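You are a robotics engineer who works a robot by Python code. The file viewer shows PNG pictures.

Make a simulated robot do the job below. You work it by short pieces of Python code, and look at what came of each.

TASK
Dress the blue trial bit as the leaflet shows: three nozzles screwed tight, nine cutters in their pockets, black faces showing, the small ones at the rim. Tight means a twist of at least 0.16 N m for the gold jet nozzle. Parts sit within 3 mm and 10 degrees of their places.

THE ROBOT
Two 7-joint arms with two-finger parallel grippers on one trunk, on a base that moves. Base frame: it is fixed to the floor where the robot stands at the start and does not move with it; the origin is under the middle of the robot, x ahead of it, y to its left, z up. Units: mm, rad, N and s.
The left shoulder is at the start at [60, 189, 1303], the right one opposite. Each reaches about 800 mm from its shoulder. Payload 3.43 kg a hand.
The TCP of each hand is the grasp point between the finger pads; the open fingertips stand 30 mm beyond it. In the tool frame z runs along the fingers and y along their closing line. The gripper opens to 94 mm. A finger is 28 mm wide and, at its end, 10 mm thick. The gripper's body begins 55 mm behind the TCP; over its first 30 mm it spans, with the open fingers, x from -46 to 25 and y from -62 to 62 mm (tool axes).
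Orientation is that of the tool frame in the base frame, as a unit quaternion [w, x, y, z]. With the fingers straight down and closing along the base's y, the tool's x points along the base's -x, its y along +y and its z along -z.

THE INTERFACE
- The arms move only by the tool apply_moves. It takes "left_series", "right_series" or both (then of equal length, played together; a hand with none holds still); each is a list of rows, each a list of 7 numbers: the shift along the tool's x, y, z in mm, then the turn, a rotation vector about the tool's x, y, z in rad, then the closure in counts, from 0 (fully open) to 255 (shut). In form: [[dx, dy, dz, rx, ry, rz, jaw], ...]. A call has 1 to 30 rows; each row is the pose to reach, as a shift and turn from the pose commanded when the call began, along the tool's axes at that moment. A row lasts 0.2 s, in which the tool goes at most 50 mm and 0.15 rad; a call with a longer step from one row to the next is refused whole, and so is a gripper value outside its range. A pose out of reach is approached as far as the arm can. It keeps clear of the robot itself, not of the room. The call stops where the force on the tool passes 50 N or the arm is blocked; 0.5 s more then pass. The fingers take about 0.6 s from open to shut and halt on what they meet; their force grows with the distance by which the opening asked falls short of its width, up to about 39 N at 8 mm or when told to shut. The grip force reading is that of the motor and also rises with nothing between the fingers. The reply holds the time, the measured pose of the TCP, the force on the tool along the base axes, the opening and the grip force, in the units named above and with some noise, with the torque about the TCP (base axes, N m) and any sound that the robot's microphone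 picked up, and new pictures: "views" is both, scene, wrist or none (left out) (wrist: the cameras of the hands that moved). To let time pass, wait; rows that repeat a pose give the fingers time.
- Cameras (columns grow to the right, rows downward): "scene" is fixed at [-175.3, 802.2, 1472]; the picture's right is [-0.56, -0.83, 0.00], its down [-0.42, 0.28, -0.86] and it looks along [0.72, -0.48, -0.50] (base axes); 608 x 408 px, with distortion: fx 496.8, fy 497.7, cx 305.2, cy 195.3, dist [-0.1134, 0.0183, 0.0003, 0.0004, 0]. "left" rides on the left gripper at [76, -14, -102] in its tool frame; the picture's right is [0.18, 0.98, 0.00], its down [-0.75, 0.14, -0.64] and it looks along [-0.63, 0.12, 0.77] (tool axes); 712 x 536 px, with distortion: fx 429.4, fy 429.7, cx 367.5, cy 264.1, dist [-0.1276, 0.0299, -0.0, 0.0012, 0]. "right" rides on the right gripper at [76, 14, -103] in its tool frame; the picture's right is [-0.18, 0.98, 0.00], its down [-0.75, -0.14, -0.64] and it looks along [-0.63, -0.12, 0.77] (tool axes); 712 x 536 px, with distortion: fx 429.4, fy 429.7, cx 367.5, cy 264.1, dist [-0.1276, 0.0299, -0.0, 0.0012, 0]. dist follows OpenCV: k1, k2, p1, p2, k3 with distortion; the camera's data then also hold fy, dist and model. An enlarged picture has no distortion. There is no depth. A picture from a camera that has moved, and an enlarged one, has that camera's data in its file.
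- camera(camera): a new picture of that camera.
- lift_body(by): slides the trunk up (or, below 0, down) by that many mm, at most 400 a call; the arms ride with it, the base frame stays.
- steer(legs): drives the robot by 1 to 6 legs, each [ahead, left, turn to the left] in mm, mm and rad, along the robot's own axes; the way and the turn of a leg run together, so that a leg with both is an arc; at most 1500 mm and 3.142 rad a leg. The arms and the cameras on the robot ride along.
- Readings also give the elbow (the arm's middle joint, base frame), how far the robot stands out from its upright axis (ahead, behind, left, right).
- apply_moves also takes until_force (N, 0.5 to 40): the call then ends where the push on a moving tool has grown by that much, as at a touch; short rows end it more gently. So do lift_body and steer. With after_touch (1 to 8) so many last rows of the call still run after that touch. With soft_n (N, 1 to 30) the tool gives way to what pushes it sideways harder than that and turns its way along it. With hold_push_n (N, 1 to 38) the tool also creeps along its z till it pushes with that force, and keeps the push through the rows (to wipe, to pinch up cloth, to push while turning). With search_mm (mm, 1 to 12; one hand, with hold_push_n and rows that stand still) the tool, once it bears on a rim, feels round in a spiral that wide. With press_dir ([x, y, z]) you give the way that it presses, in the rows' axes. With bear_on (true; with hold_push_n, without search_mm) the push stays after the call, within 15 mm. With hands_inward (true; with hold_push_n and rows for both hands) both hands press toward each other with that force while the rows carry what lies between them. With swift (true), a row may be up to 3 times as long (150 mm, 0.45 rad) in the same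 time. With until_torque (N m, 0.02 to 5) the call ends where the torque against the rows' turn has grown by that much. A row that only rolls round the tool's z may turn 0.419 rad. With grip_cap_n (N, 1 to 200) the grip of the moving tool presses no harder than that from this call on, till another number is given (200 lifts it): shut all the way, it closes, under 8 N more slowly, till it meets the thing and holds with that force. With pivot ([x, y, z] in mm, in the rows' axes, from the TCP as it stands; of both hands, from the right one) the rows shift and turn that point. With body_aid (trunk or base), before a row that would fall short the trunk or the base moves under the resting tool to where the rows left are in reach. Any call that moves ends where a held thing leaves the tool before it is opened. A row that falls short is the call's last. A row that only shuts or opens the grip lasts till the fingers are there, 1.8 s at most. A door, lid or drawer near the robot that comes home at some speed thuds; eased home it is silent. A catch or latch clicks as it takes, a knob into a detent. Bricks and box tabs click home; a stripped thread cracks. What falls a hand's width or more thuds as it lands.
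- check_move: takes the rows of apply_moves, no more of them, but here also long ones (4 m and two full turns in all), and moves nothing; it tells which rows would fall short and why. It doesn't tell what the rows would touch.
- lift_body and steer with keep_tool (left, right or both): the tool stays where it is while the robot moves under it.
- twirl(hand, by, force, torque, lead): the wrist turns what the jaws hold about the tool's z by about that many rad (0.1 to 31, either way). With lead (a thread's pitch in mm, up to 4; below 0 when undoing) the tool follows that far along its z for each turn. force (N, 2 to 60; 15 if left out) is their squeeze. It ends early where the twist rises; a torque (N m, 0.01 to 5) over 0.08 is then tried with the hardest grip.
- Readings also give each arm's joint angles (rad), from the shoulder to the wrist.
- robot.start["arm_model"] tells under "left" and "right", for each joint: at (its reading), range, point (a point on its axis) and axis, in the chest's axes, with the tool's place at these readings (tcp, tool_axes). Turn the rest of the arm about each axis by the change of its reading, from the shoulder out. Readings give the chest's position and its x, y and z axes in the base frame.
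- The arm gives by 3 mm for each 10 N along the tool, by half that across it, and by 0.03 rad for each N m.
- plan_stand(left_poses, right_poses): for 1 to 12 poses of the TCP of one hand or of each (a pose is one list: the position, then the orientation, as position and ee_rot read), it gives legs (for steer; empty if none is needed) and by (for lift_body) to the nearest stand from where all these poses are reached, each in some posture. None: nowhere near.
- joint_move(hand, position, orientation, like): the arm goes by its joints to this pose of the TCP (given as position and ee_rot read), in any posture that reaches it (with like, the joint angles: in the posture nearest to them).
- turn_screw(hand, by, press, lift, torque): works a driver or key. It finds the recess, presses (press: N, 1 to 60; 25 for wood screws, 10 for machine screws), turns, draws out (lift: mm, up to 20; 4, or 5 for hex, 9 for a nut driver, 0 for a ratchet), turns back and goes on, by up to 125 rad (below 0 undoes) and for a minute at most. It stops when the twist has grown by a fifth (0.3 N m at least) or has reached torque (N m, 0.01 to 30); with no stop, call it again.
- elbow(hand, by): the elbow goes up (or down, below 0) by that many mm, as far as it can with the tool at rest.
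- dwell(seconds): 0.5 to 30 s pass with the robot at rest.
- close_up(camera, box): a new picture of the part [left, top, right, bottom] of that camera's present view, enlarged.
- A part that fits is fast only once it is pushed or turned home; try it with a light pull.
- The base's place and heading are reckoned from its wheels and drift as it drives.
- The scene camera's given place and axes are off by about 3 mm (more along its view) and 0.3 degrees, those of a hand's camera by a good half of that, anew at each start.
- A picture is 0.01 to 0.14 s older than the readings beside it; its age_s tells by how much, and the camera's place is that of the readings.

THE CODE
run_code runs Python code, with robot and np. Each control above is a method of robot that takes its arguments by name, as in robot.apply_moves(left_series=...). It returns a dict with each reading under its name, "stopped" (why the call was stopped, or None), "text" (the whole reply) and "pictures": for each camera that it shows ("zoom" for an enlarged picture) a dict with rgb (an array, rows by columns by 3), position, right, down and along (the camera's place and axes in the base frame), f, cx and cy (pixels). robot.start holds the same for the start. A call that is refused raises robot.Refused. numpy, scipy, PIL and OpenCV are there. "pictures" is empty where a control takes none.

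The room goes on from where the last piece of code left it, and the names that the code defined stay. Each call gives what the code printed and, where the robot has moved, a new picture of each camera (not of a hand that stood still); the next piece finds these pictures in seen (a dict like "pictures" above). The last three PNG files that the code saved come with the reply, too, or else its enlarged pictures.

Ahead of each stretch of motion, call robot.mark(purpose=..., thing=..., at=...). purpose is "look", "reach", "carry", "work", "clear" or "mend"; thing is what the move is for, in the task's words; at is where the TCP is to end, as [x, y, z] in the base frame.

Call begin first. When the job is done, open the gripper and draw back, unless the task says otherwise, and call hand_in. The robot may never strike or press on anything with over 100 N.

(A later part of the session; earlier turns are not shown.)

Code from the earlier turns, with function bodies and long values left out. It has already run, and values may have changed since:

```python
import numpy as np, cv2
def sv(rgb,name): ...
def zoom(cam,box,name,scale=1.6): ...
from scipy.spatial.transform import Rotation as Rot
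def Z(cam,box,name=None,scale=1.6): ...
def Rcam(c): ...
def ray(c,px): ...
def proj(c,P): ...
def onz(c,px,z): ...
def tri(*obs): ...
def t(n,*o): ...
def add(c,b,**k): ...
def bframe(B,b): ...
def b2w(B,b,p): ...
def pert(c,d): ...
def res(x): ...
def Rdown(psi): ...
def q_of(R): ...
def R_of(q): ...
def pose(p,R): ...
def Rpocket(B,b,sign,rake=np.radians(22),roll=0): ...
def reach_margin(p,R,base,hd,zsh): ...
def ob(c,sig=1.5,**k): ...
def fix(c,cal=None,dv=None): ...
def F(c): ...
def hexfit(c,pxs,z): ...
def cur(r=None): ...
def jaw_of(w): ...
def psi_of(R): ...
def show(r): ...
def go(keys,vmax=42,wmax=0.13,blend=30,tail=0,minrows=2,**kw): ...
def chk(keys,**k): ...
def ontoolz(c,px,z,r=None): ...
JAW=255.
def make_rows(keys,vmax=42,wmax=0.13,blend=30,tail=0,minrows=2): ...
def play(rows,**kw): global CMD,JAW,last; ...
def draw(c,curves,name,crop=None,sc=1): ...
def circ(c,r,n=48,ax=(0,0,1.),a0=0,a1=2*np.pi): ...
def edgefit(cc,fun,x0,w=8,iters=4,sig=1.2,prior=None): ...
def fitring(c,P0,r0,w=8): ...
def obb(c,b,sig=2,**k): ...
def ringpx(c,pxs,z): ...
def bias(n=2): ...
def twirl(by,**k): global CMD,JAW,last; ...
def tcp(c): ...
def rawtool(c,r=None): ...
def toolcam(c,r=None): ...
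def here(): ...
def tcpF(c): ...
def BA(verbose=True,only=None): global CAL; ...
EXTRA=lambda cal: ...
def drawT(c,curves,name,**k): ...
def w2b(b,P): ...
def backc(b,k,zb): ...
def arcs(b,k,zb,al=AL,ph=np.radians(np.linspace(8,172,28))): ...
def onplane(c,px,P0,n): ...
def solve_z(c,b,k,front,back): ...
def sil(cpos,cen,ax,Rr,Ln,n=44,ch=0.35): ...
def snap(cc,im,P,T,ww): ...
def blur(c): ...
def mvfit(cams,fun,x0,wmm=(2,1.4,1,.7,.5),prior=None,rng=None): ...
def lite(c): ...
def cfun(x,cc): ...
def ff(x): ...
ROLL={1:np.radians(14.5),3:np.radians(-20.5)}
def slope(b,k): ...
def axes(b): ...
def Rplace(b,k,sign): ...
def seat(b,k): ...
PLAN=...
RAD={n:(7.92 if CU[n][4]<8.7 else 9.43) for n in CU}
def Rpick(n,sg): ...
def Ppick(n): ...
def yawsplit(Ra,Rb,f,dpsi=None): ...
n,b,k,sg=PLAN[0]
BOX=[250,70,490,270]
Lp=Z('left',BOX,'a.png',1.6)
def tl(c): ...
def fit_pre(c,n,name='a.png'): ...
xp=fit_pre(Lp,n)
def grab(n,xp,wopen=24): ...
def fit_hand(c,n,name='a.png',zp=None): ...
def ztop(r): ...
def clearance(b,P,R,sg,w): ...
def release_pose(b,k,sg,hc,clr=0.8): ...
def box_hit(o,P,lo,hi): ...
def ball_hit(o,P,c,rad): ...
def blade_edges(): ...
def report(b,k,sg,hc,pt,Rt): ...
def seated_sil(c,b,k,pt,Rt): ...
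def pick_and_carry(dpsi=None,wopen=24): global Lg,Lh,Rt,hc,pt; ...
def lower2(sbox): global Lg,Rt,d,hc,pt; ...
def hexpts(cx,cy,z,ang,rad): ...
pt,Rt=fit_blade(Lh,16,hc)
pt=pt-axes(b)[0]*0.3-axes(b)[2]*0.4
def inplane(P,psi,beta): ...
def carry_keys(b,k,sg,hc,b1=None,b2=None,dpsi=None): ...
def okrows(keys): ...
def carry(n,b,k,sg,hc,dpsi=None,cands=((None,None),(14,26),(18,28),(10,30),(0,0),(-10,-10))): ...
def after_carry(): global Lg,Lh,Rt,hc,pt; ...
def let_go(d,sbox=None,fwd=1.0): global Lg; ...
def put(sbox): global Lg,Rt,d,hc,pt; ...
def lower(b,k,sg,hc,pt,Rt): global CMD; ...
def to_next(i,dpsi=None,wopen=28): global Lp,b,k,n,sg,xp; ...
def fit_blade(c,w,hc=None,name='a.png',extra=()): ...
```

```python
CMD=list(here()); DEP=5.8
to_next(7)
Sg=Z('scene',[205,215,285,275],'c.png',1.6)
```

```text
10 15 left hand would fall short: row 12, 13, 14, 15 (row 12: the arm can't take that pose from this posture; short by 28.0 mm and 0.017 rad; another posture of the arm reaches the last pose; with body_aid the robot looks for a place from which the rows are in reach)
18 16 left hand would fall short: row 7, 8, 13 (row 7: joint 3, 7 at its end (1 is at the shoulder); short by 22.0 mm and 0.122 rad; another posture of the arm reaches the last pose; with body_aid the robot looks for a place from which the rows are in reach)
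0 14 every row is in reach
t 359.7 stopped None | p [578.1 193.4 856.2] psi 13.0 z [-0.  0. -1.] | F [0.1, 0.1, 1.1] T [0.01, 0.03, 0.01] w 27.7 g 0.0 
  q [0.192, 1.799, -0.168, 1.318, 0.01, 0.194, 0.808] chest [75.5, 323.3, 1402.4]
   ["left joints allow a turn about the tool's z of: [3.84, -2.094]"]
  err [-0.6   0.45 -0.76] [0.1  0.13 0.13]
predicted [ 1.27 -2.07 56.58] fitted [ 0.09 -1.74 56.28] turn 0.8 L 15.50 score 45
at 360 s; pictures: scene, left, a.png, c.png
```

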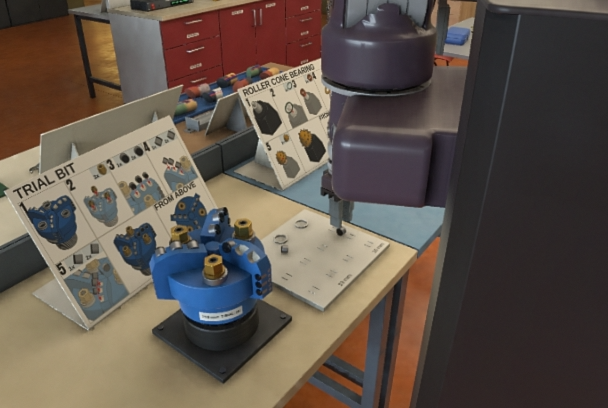

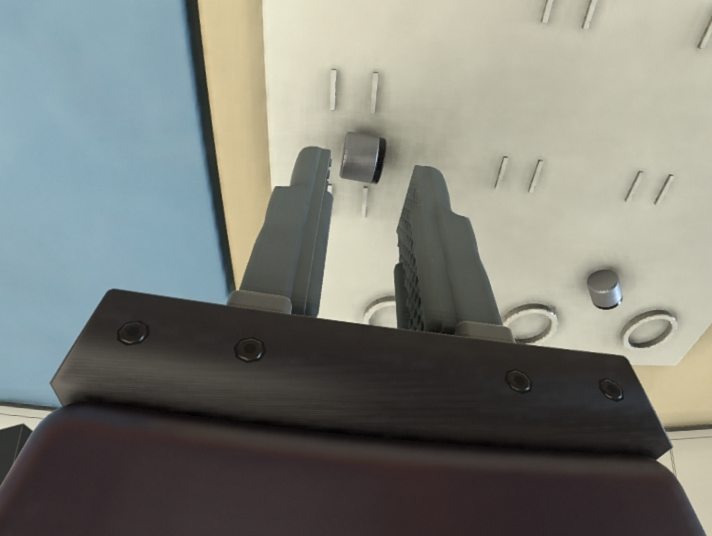

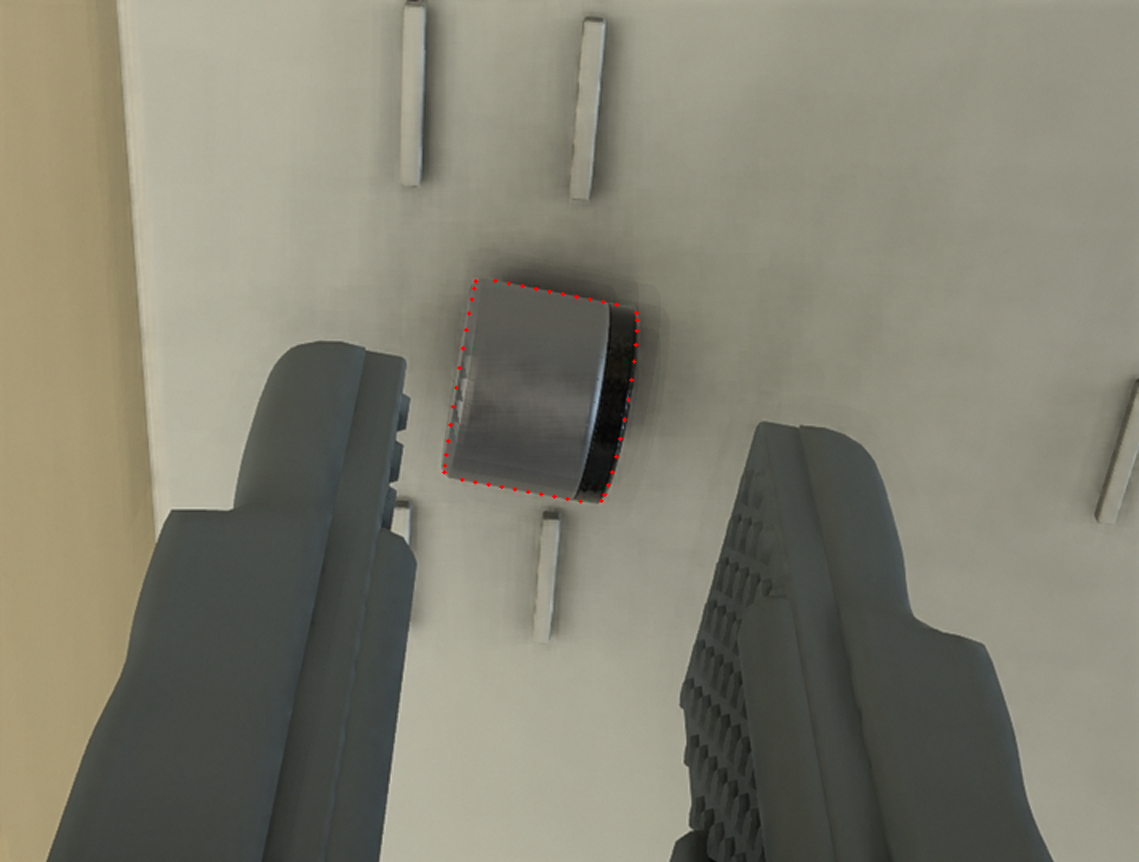

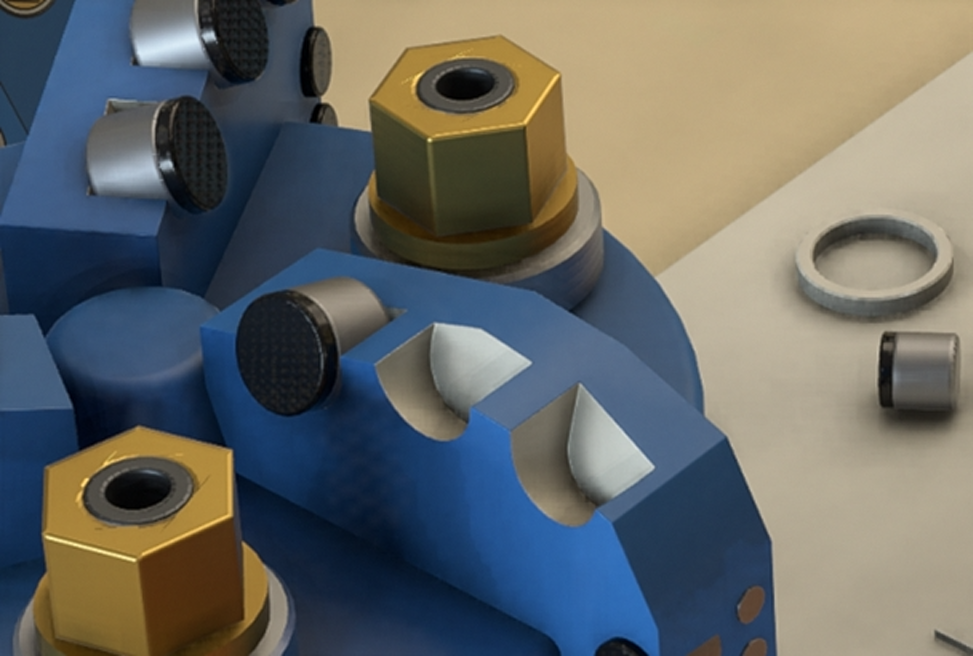

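```python
pick_and_carry()
```

```text
t 361.4 stopped None | p [577.8 190.9 834.4] psi 11.9 z [-0.    0.01 -1.  ] | F [1.0, 0.1, 0.8] T [0.01, -0.05, 0.01] w 15.6 g 13.4 
  q [0.182, 1.885, -0.175, 1.204, -0.016, 0.23, 0.827] chest [75.6, 323.6, 1402.4]
   ["left joints allow a turn about the tool's z of: [3.84, -2.094]"]
  err [-1.19 -0.33 -0.91] [ 0.33  0.15 -0.15]
depth by pose 34.32121712325579
in hand x,z [-0.71 33.93] score 14.0
None None True
release [ 420.01  521.52 1029.68] drop 7.2
t 364.9 stopped None | p [ 420.7  515.7 1047.6] psi 19.7 z [-0.16  0.31 -0.94] | F [0.3, 0.1, -1.3] T [0.01, -0.02, -0.01] w 15.6 g 13.4 
  q [0.963, 0.75, 0.668, 2.087, -2.189, 0.419, 2.409] chest [76.0, 325.7, 1400.8]
   ["left joints allow a turn about the tool's z of: [5.585, -1.745]"]
  err [-1.31  0.    1.01] [-0.1   0.32 -0.25]
in hand x,z [-0.63 33.61] score 14.0
pose correction [-0.14  0.49 -0.74] [ 0.14  0.13 -0.01] score 94 of 105
cutter from its seat: sideways 0.37 forward 3.11 up 26.86; axis off 0.4 deg; finger clearance 22.6
at 365 s; pictures: scene, left, c.png, b.png, a.png
```

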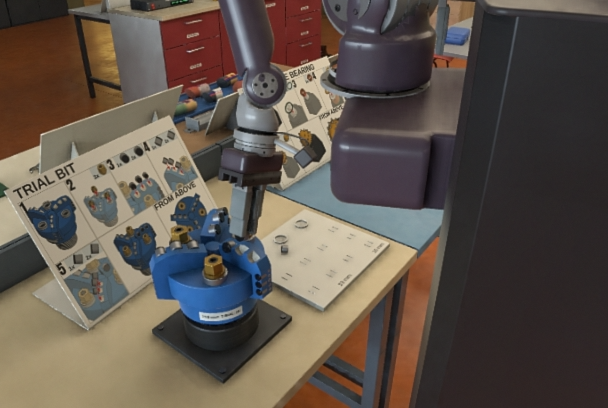

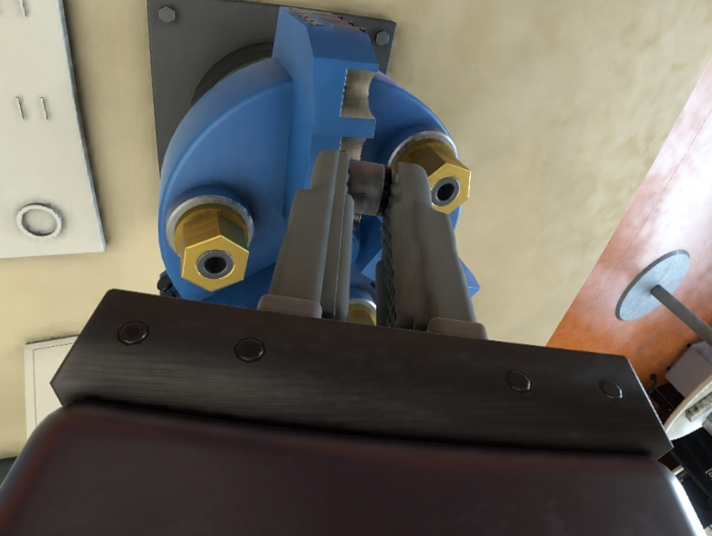

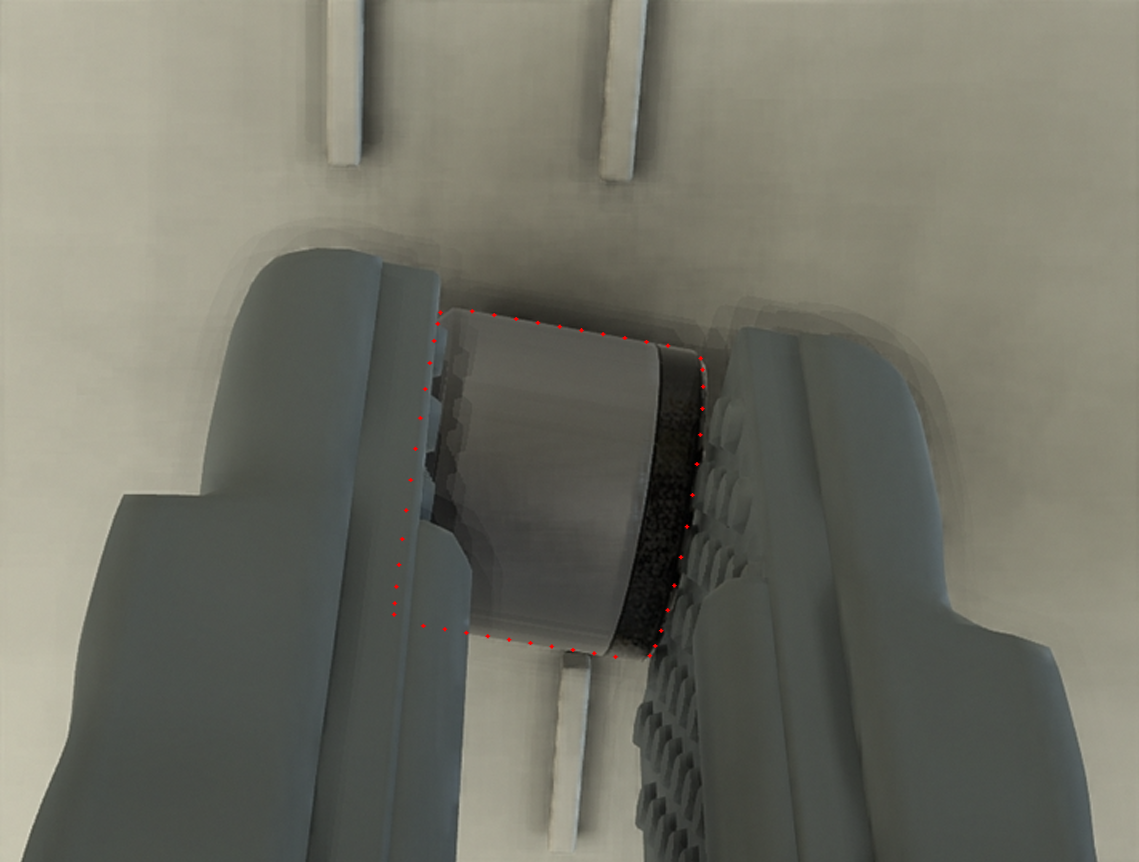

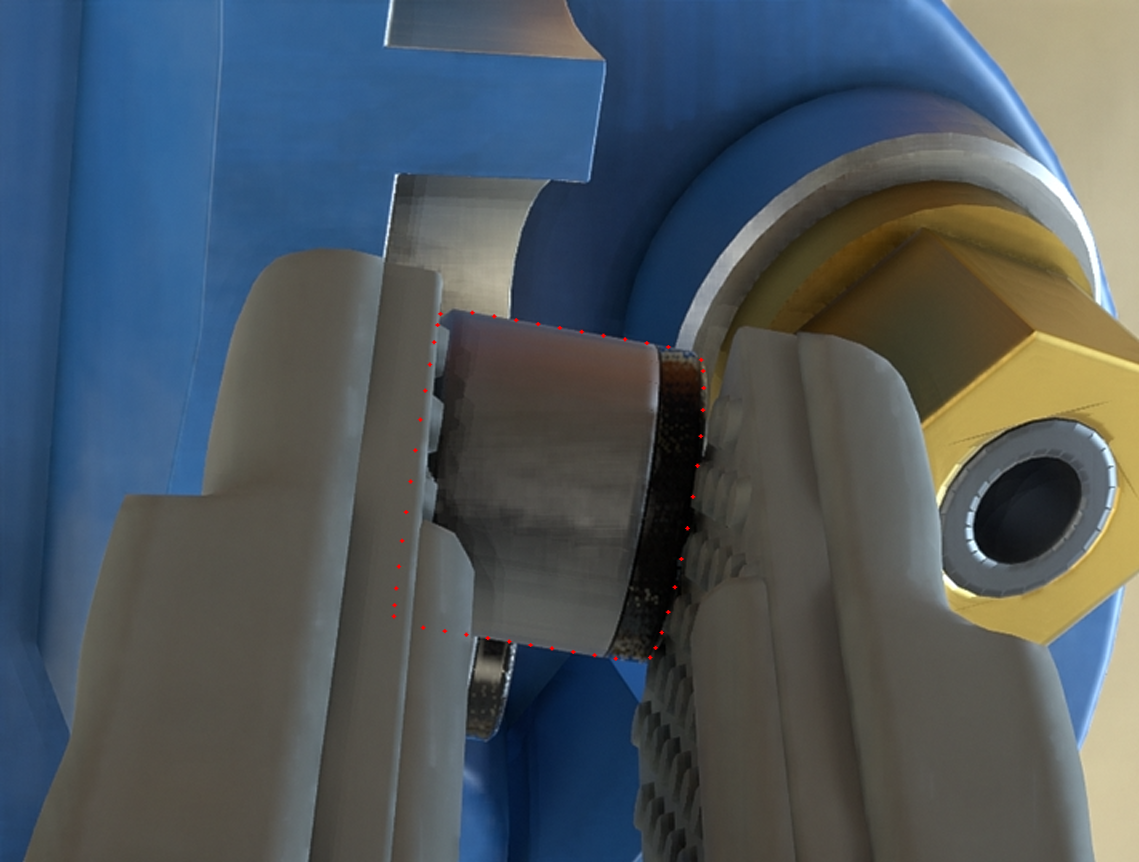

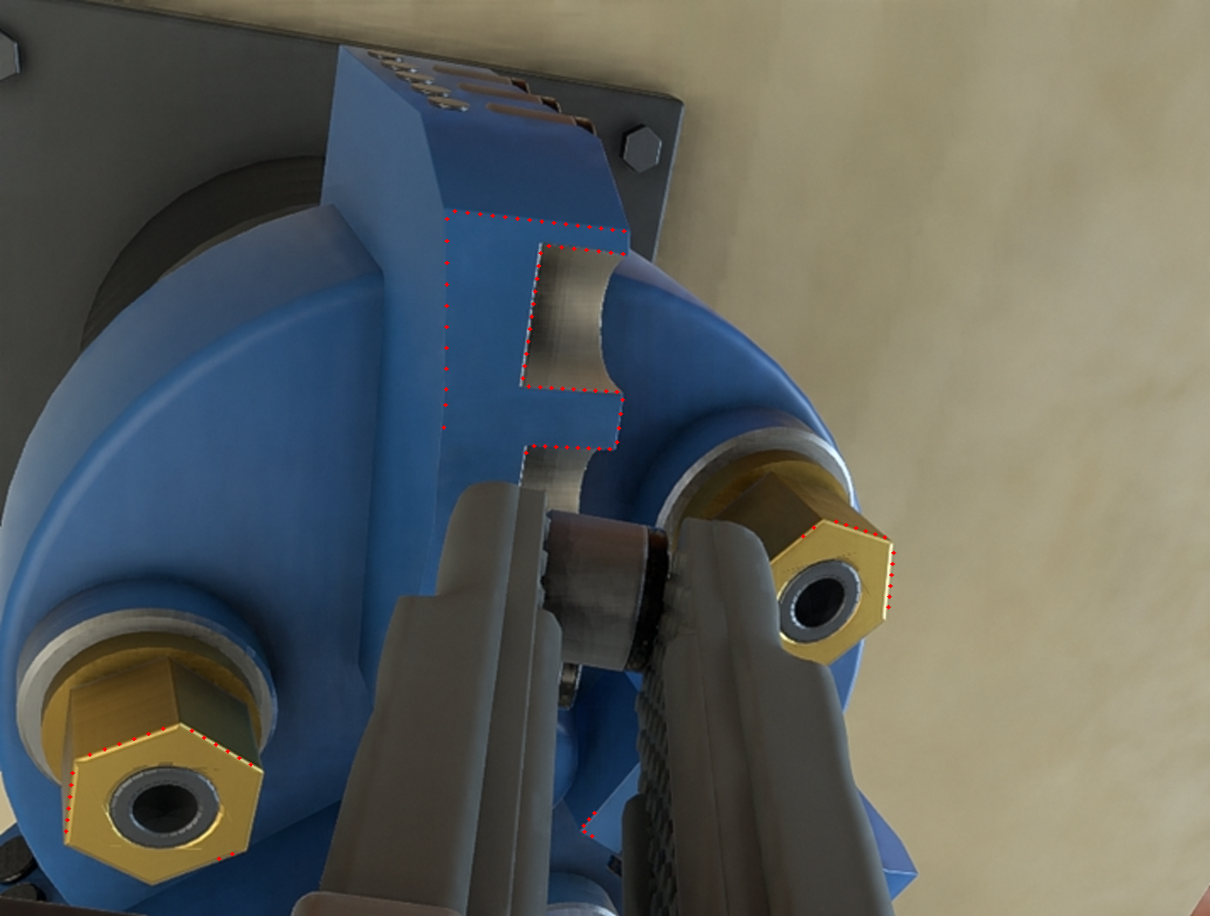

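```python
put([205,215,285,275])
```

```text
t 366.4 stopped None | p [ 421.7  521.2 1029.5] psi 20.5 z [-0.16  0.31 -0.94] | F [0.7, 0.0, -0.7] T [-0.02, -0.04, 0.03] w 15.6 g 13.8 
  q [0.988, 0.791, 0.716, 2.011, -2.238, 0.436, 2.445] chest [75.7, 326.0, 1400.8]
   ["left joints allow a turn about the tool's z of: [5.585, -1.571]"]
  err [ 1.64 -0.35 -0.15] [-0.   -0.03  0.51]
pose correction [-1.19 -0.51  0.46] [0.17 0.   0.09] score 80 of 88
cutter from its seat: sideways -1.45 forward 1.23 up 8.04; axis off 0.6 deg; finger clearance 2.0
in hand x,z [-0.53 33.44] score 14.4
t 367.3 stopped None | p [ 419.8  520.6 1030.1] psi 20.5 z [-0.16  0.31 -0.94] | F [-0.3, -0.2, 0.5] T [0.0, -0.01, -0.01] w 20.3 g 0.1 
  q [0.986, 0.787, 0.721, 2.011, -2.241, 0.438, 2.452] chest [75.7, 325.9, 1400.8]
   ["left joints allow a turn about the tool's z of: [5.585, -1.571]"]
  err [ 0.77 -0.38 -0.12] [-0.   -0.03  0.51]
pose correction [-0.46 -0.8  -1.49] [0.16 0.01 0.07] score 76 of 86
at 367 s; pictures: scene, left, a.png, b.png, c.png
```

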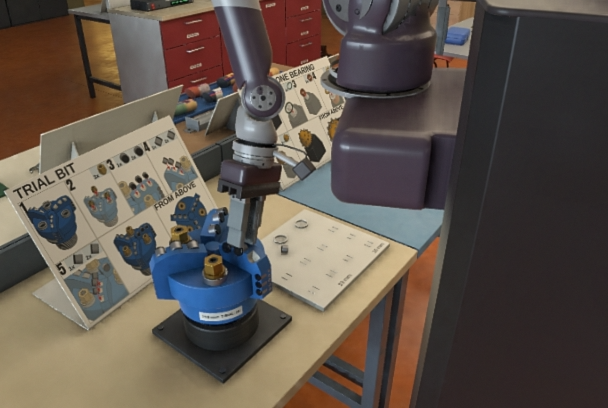

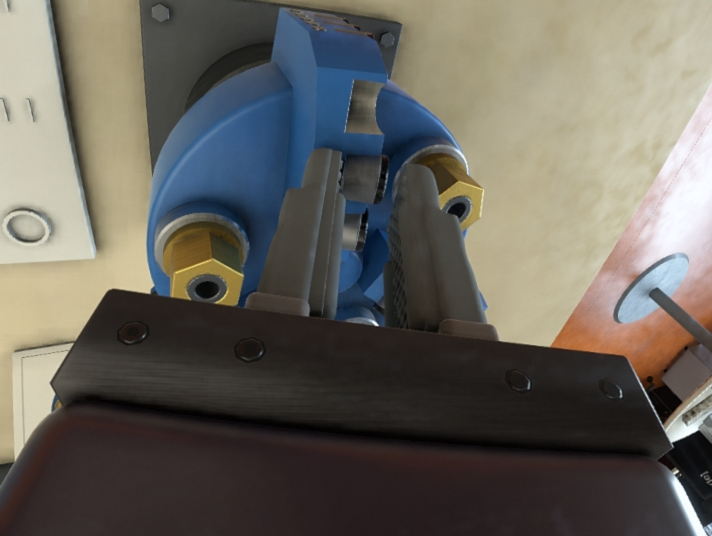

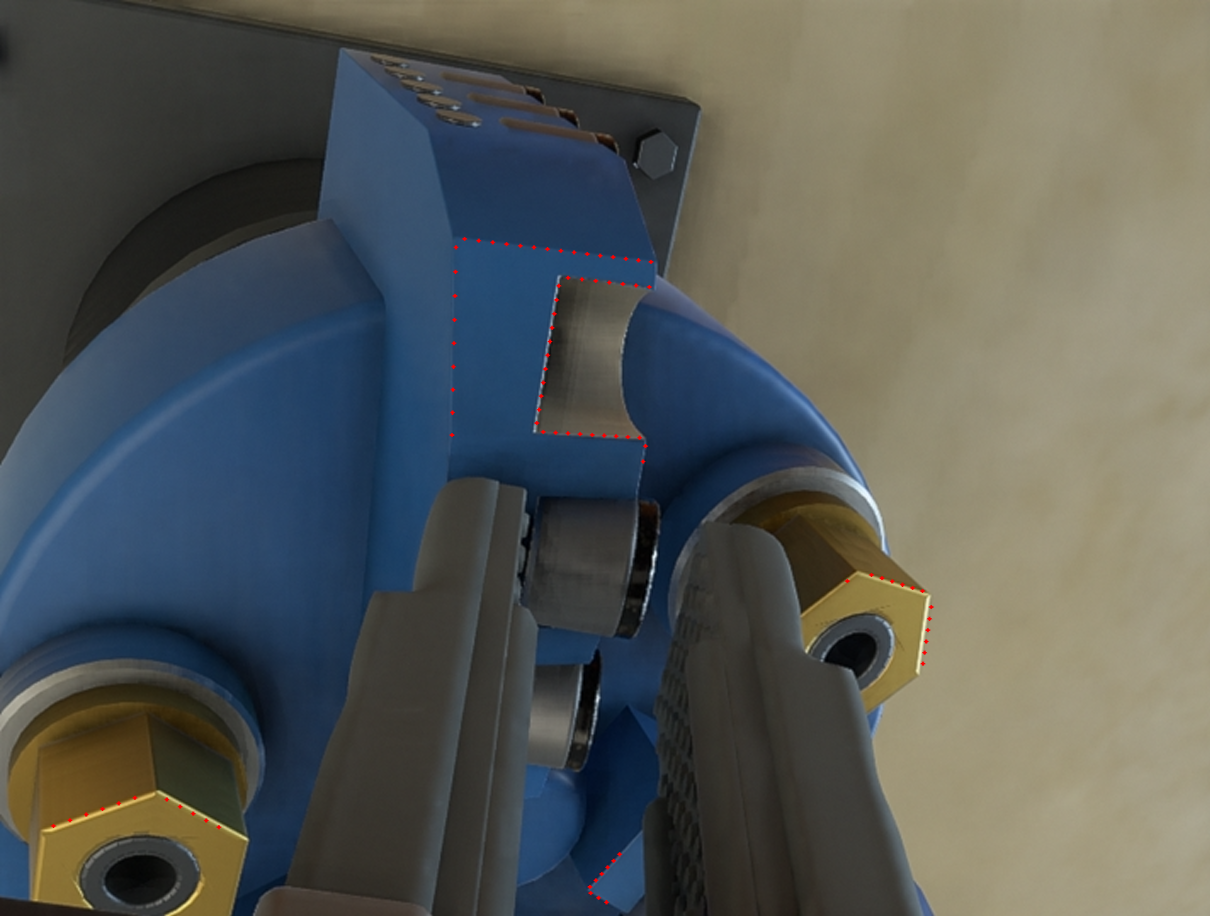

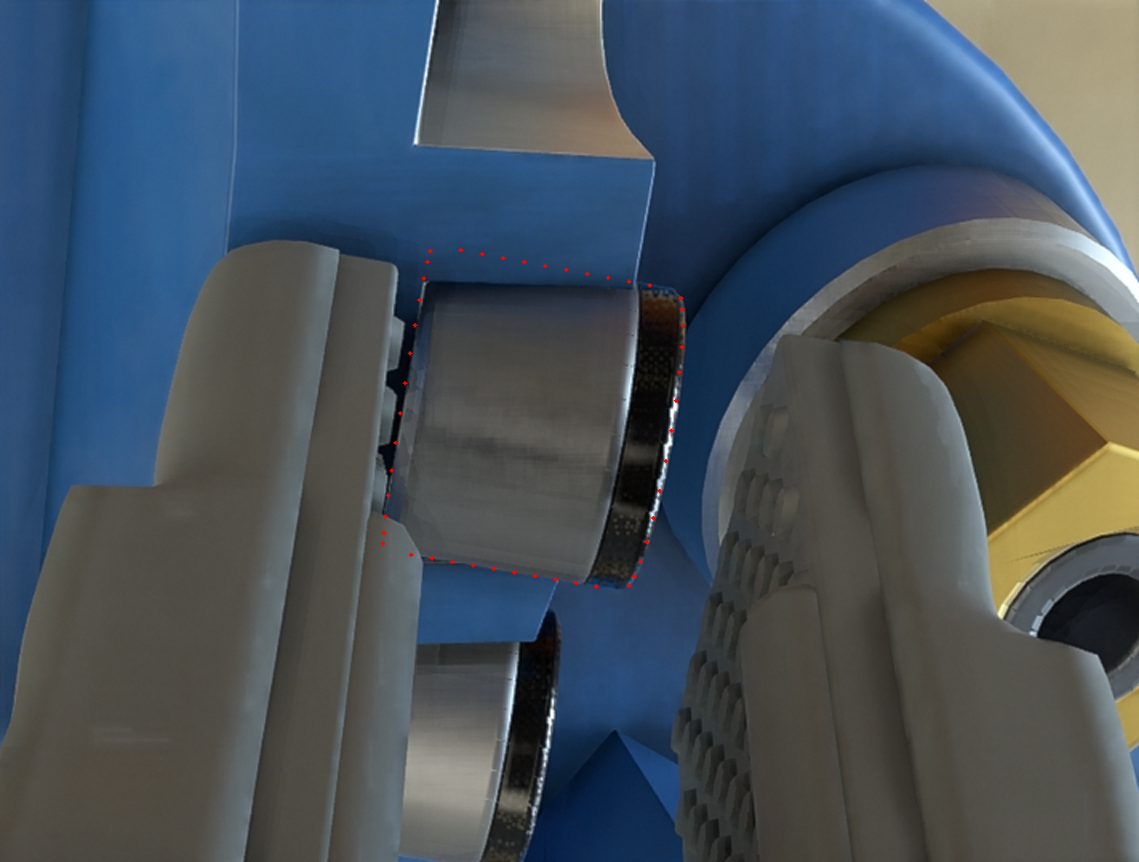

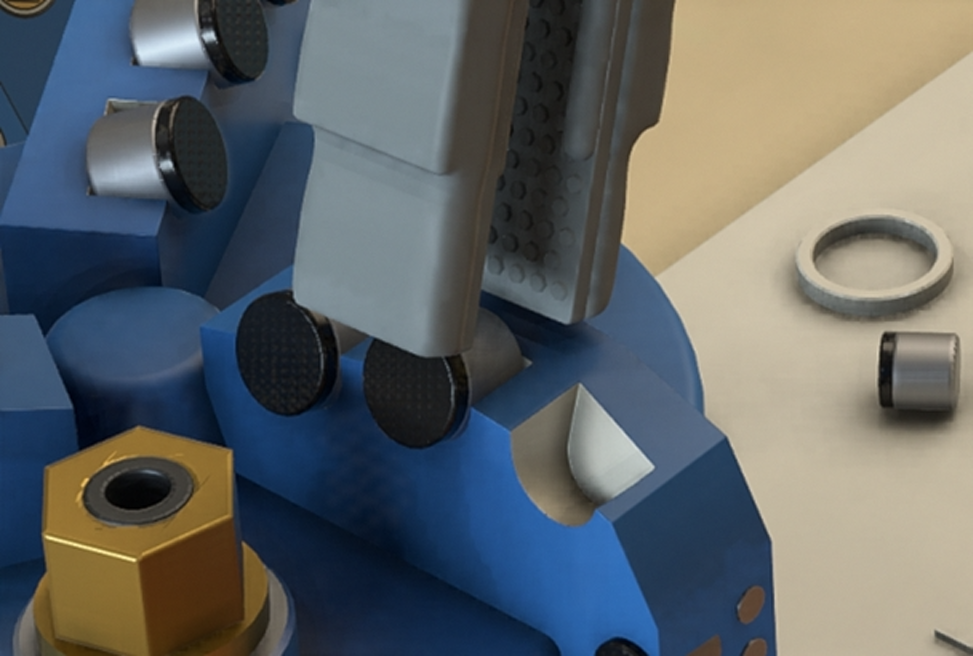

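```python
CMD=list(here()); hcn=np.array([0,0,33.5])
def longrow(P,R,j=255.): return [float(v) for v in np.r_[CMD[1].T@(P-CMD[0]),Rot.from_matrix(CMD[1].T@R).as_rotvec(),j]]
R3=ROLL[3]
for ro in (-20.5,-15,-10,-5,0):
    ROLL[3]=np.radians(ro); P,R,h=release_pose(0,3,1,hcn); u=axes(0)[2]
    print(ro,'drop %.1f'%h,'wrist',P-205*R[:,2],robot.check_move(left_series=[longrow(CMD[0]+u*30,CMD[1]),longrow(P+u*40+[0,0,8],R),longrow(P+u*18,R),longrow(P,R)])['text'])
ROLL[3]=R3
```

```text
-20.5 drop 7.6 wrist [ 341.27  425.   1204.55] left hand would fall short: row 2, 3, 4 (row 2: the arm would meet the robot's body; short by 3.0 mm and 0.035 rad; another posture of the arm reaches the last pose; with body_aid the robot looks for a place from which the rows are in reach)
-15 drop 8.7 wrist [ 361.78  429.39 1211.47] every row is in reach
-10 drop 9.6 wrist [ 380.53  434.06 1216.08] every row is in reach
-5 drop 10.6 wrist [ 399.29  439.29 1219.28] every row is in reach
0 drop 11.7 wrist [ 417.98  445.03 1221.07] every row is in reach
at 367 s; pictures: scene
```

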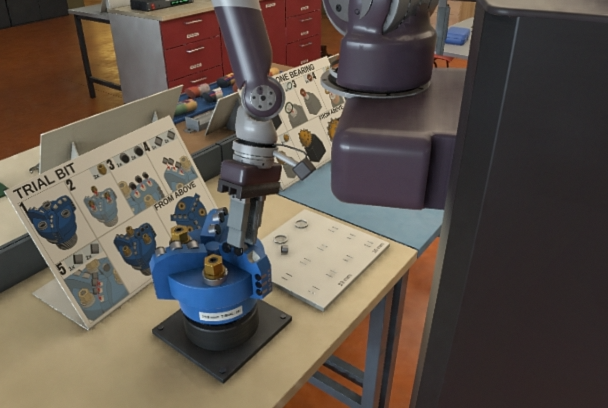

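```python
ROLL[3]=np.radians(-13.5); DEP=5.4
def to_next(i,dpsi=None,wopen=28,betas=(None,0,-8,10)):
    global n,b,k,sg,xp,Lp
    u=axes(b)[2]; p0,R0=CMD
    n2,b2,k2,sg2=PLAN[i]; Rp=Rpick(n2,sg2); Pp=Ppick(n2); pre=Pp+[0,0,22]
    top=p0+u*30+[0,0,10]; top[2]=max(top[2],1060)
    f=np.clip((top[1]-410)/(top[1]-pre[1]),0,.85); mid=np.array([*(top[:2]+f*(pre[:2]-top[:2])),1055])
    pa=psi_of(R0); dd=(psi_of(Rp)-pa) if dpsi is None else dpsi
    for beta in betas:
        Rm=yawsplit(R0,Rp,.55,dpsi) if beta is None else inplane(mid,pa+.55*dd,beta)
        keys=[(p0+u*14,R0,JAW),(top,R0,jaw_of(24)),(mid,Rm,jaw_of(wopen)),(pre+[0,0,80],Rp,jaw_of(wopen)),(pre,Rp,jaw_of(wopen))]
        rows=make_rows(keys,blend=20); t_=robot.check_move(left_series=rows)['text']; print(beta,len(rows),t_)
        if t_.startswith('every row'): break
    else: return
    n,b,k,sg=PLAN[i]
    robot.mark(purpose='reach',thing=('large' if RAD[n]>9 else 'small')+' cutter',at=Pp.round(1).tolist())
    play(rows); here()
    Lp=Z('left',BOX,None,1.6); xp=fit_pre(Lp,n)
to_next(8)
Sg=Z('scene',[205,215,285,275],'c.png',1.6)
```

```text
None 13 every row is in reach
t 370.5 stopped None | p [590.5 338.3 853.3] psi -37.1 z [ 0. -0. -1.] | F [1.4, 0.4, -0.8] T [-0.01, 0.01, 0.01] w 27.9 g 0.0 
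  q [0.564, 1.728, -0.086, 1.494, -2.012, -0.003, 1.585] chest [76.2, 325.2, 1400.8]
   ["left joints allow a turn about the tool's z of: [5.411, -0.873]"]
  err [-5.01 -3.   -1.04] [-0.15 -0.07 -0.03]
predicted [-1.83  3.55 53.78] fitted [-1.43  2.29 53.52] turn -0.0 L 12.99 score 46
at 371 s; pictures: scene, left, a.png, c.png
```

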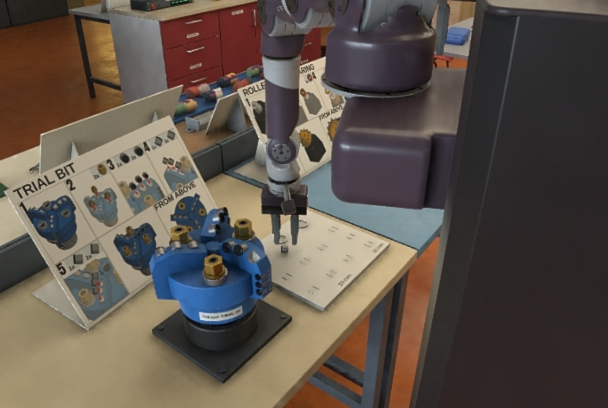

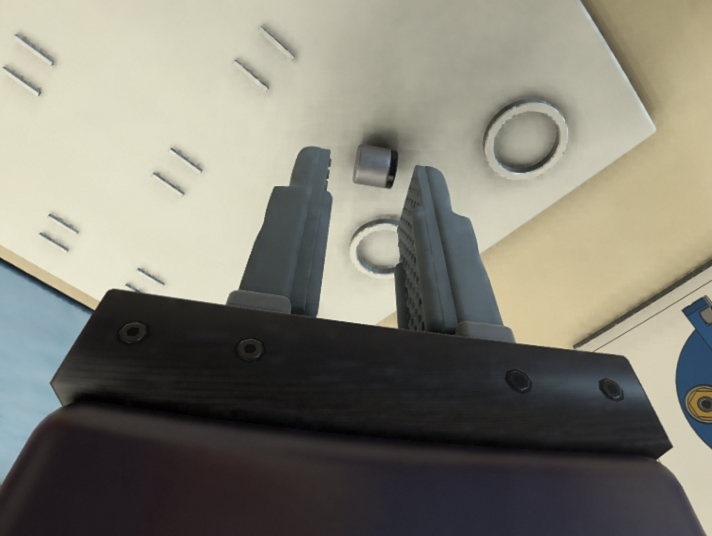

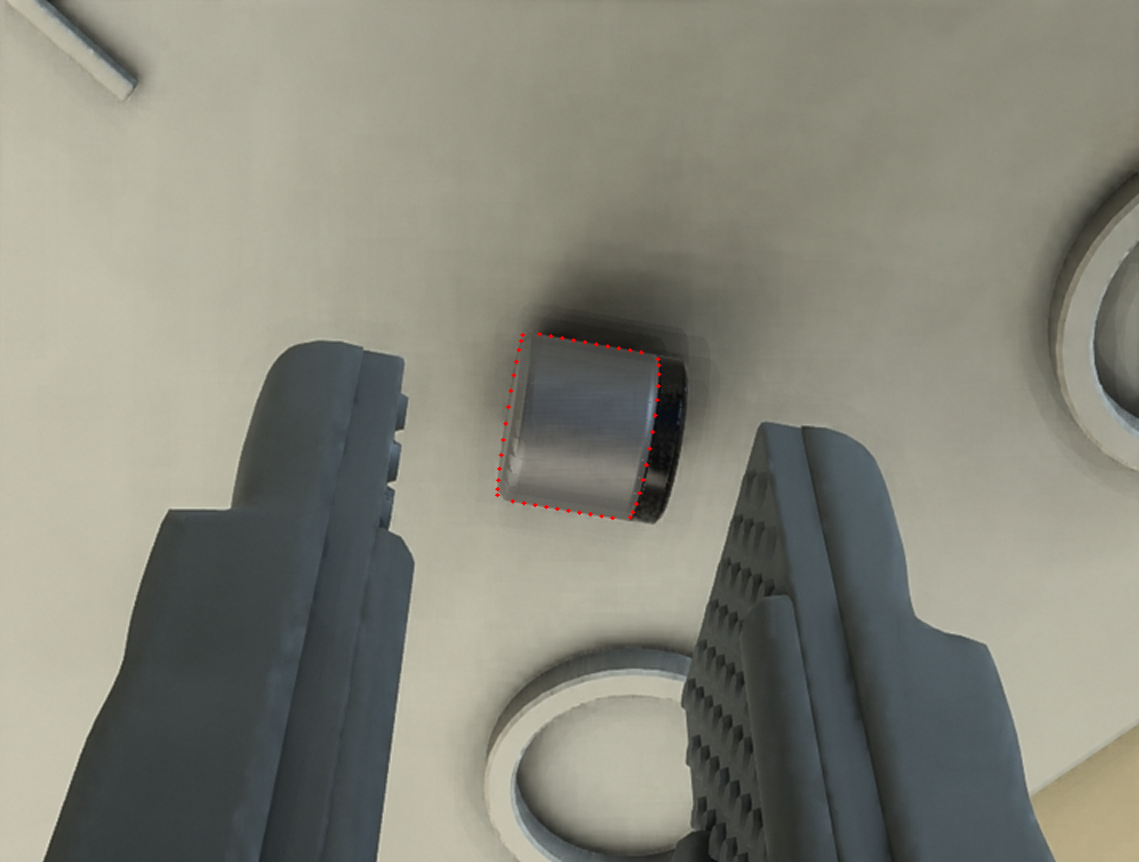

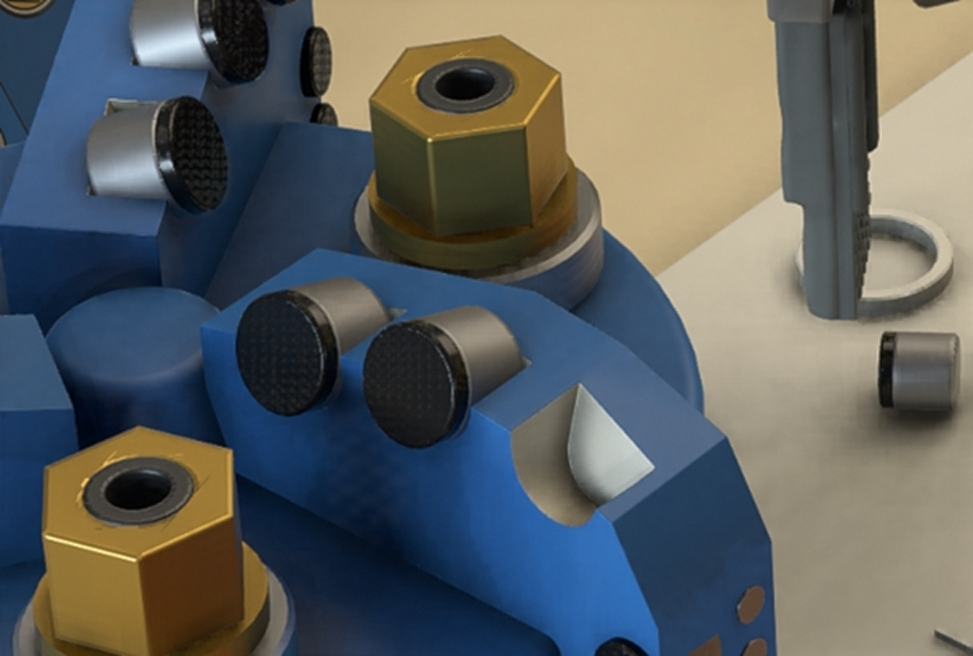

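```python
xp[1]+=1.2
print(tcp(Lp)[0]-CMD[0])
pick_and_carry(wopen=26)
```

```text
[-3.73 -1.45 -2.1 ]
t 374.0 stopped None | p [594.3 339.9 833.8] psi -37.1 z [ 0.   -0.01 -1.  ] | F [0.6, 0.5, 0.6] T [-0.02, 0.03, 0.02] w 15.1 g 13.5 
  q [0.571, 1.854, -0.295, 1.566, -2.581, -0.014, 2.147] chest [75.3, 325.2, 1386.2]
   ["left joints allow a turn about the tool's z of: [0.0, 0.0]"]
  err [-4.45 -3.33 -0.54] [-0.51 -0.07 -0.07]
depth by pose 35.00045765650361
in hand x,z [ 1.11 33.1 ] score 15.1
None None True
release [ 388.94  510.4  1025.27] drop 9.3
t 377.2 stopped None | p [ 386.2  501.8 1038.6] psi 14.8 z [ 0.1   0.38 -0.92] | F [-0.5, -0.3, 0.2] T [0.04, 0.02, -0.01] w 15.1 g 13.6 
  q [0.848, 0.555, 1.115, 2.066, -2.595, 0.812, 2.948] chest [74.8, 325.2, 1386.3]
   ["left joints allow a turn about the tool's z of: [5.934, -0.349]"]
  err [-4.74 -2.78 -3.59] [-0.25 -0.17  0.12]
in hand x,z [ 1.37 32.82] score 9.2
pose correction [ 0.55 -0.43  0.96] [-0.02 -0.    0.01] score 27 of 34
cutter from its seat: sideways 3.92 forward -0.11 up 24.72; axis off 0.3 deg; finger clearance 18.4
at 377 s; pictures: scene, left, c.png, b.png, a.png
```

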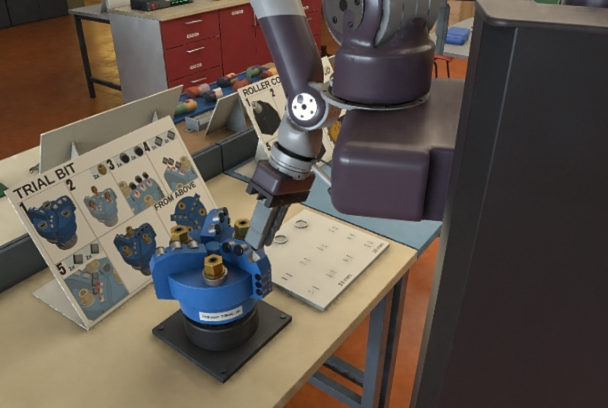

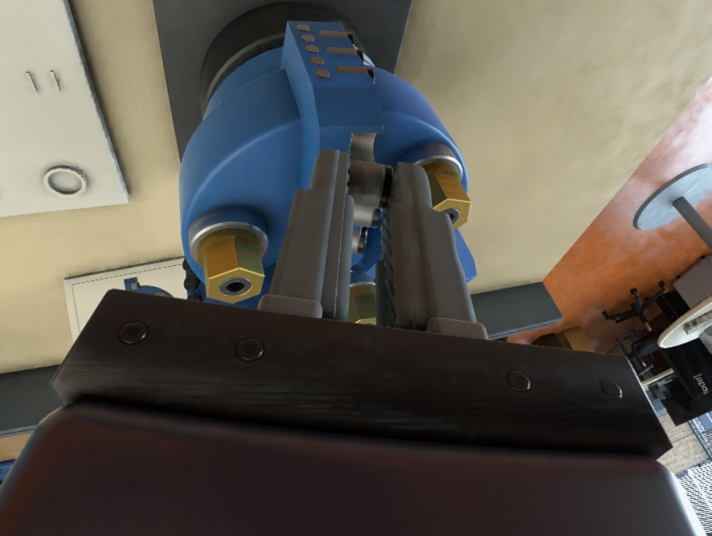

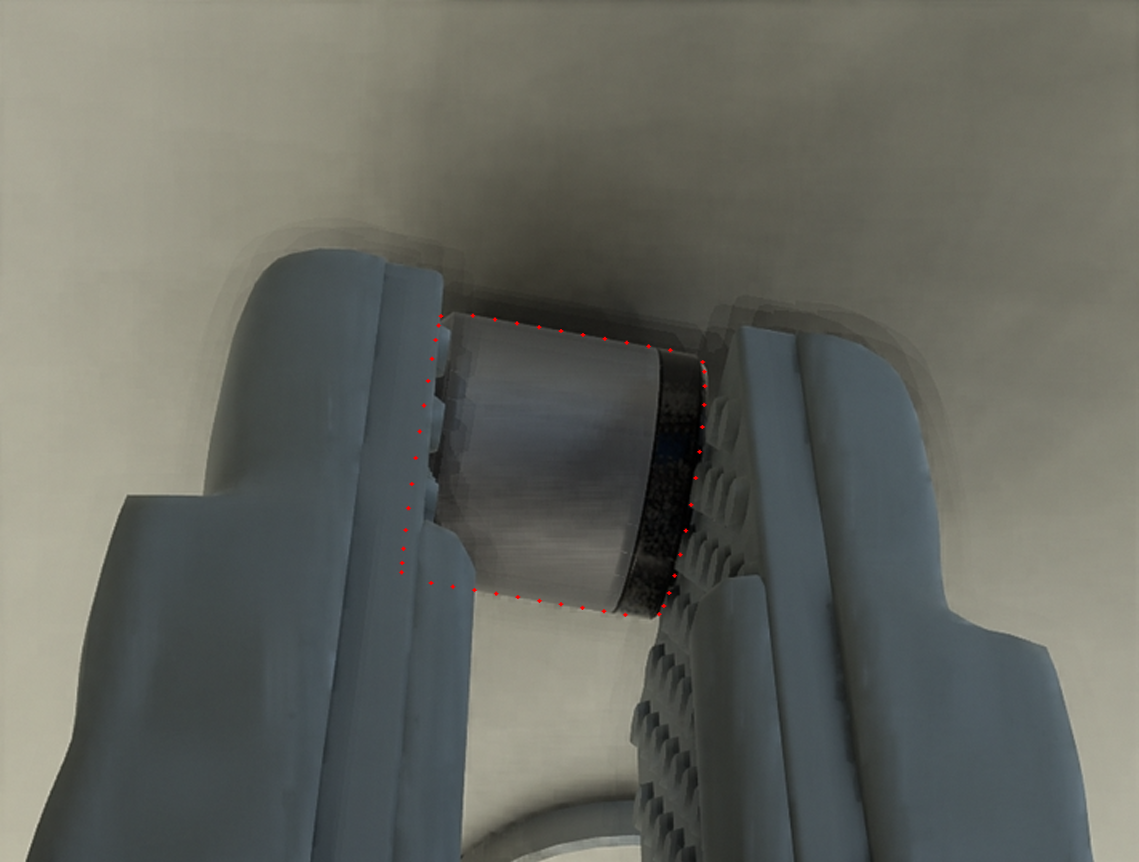

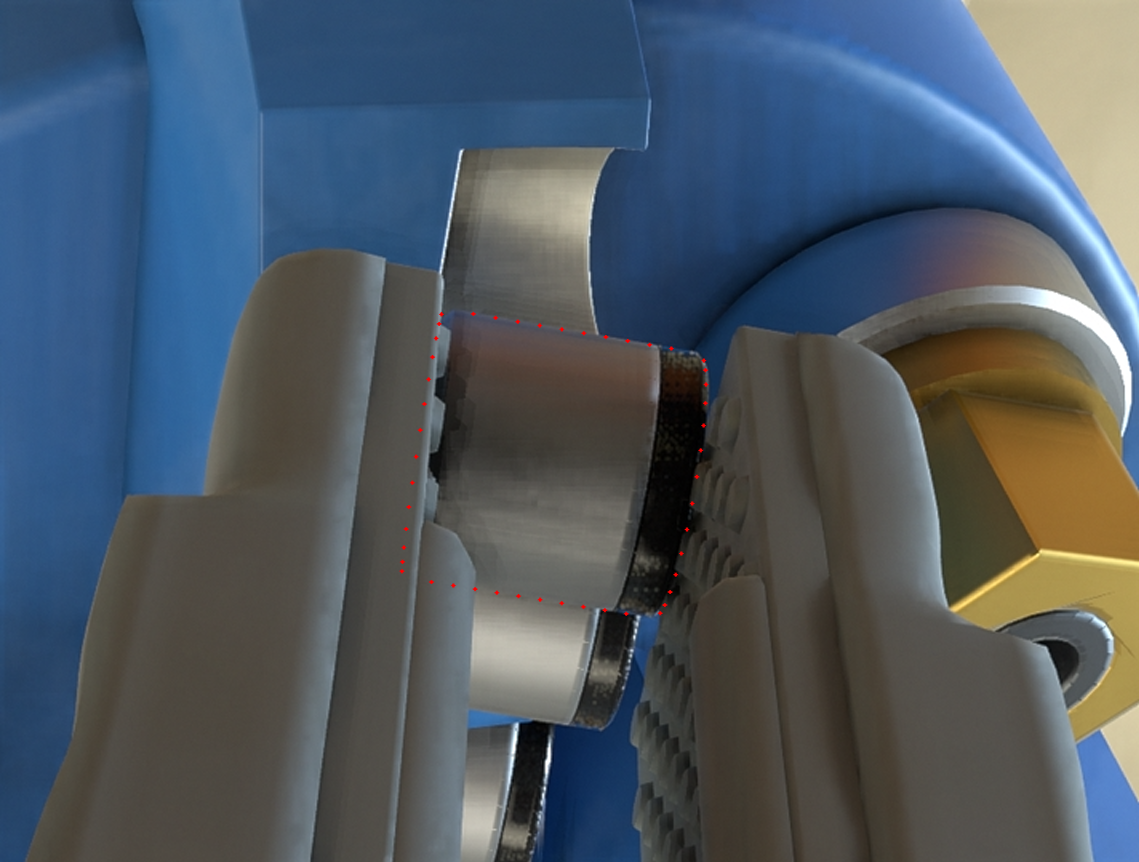

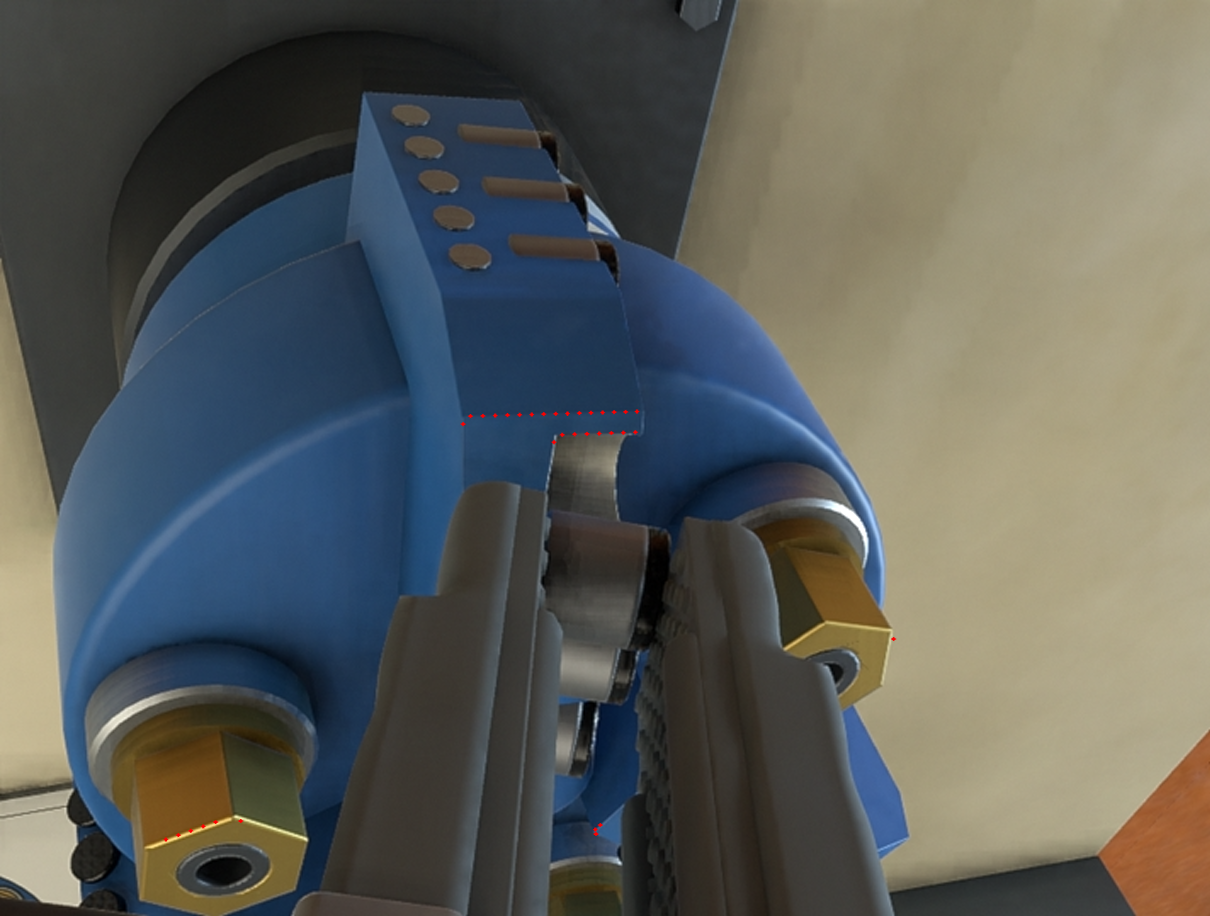

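```python
hc_try=np.array([1.1,0,33.1])
CMD_save=[CMD[0].copy(),CMD[1].copy()]
CMD=[pt.copy(),Rt.copy()]
P,R,h=release_pose(b,k,sg,hc_try); r_,a,u=axes(b)
hh=(pt-P)@u; first=P+u*min(hh,15.8-h+1.5)+a*0.4
print(P,h,hh,first, np.degrees(Rot.from_matrix(R@Rt.T).as_rotvec()))
rows=make_rows([(first,R,255),(P,R,255)],vmax=4.5,blend=1.5)
print(np.round(rows,3))
r=robot.check_move(left_series=rows); print(r['text'])
CMD=CMD_save
```

```text
[ 388.94  510.37 1025.36] 9.4 15.093812411573744 [ 389.69  508.17 1032.92] [ 0.25  0.16 -0.09]
[[ -0.29   0.29   1.18  -0.     0.     0.   255.  ]
 [ -1.06   1.03   4.26  -0.     0.     0.   255.  ]
 [ -1.75   1.75   7.58  -0.     0.     0.   255.  ]
 [ -1.21   1.74  11.04  -0.     0.     0.   255.  ]
 [ -0.48   1.58  14.27  -0.     0.     0.   255.  ]
 [ -0.2    1.53  15.51  -0.     0.     0.   255.  ]]
every row is in reach
at 377 s; pictures: scene
```

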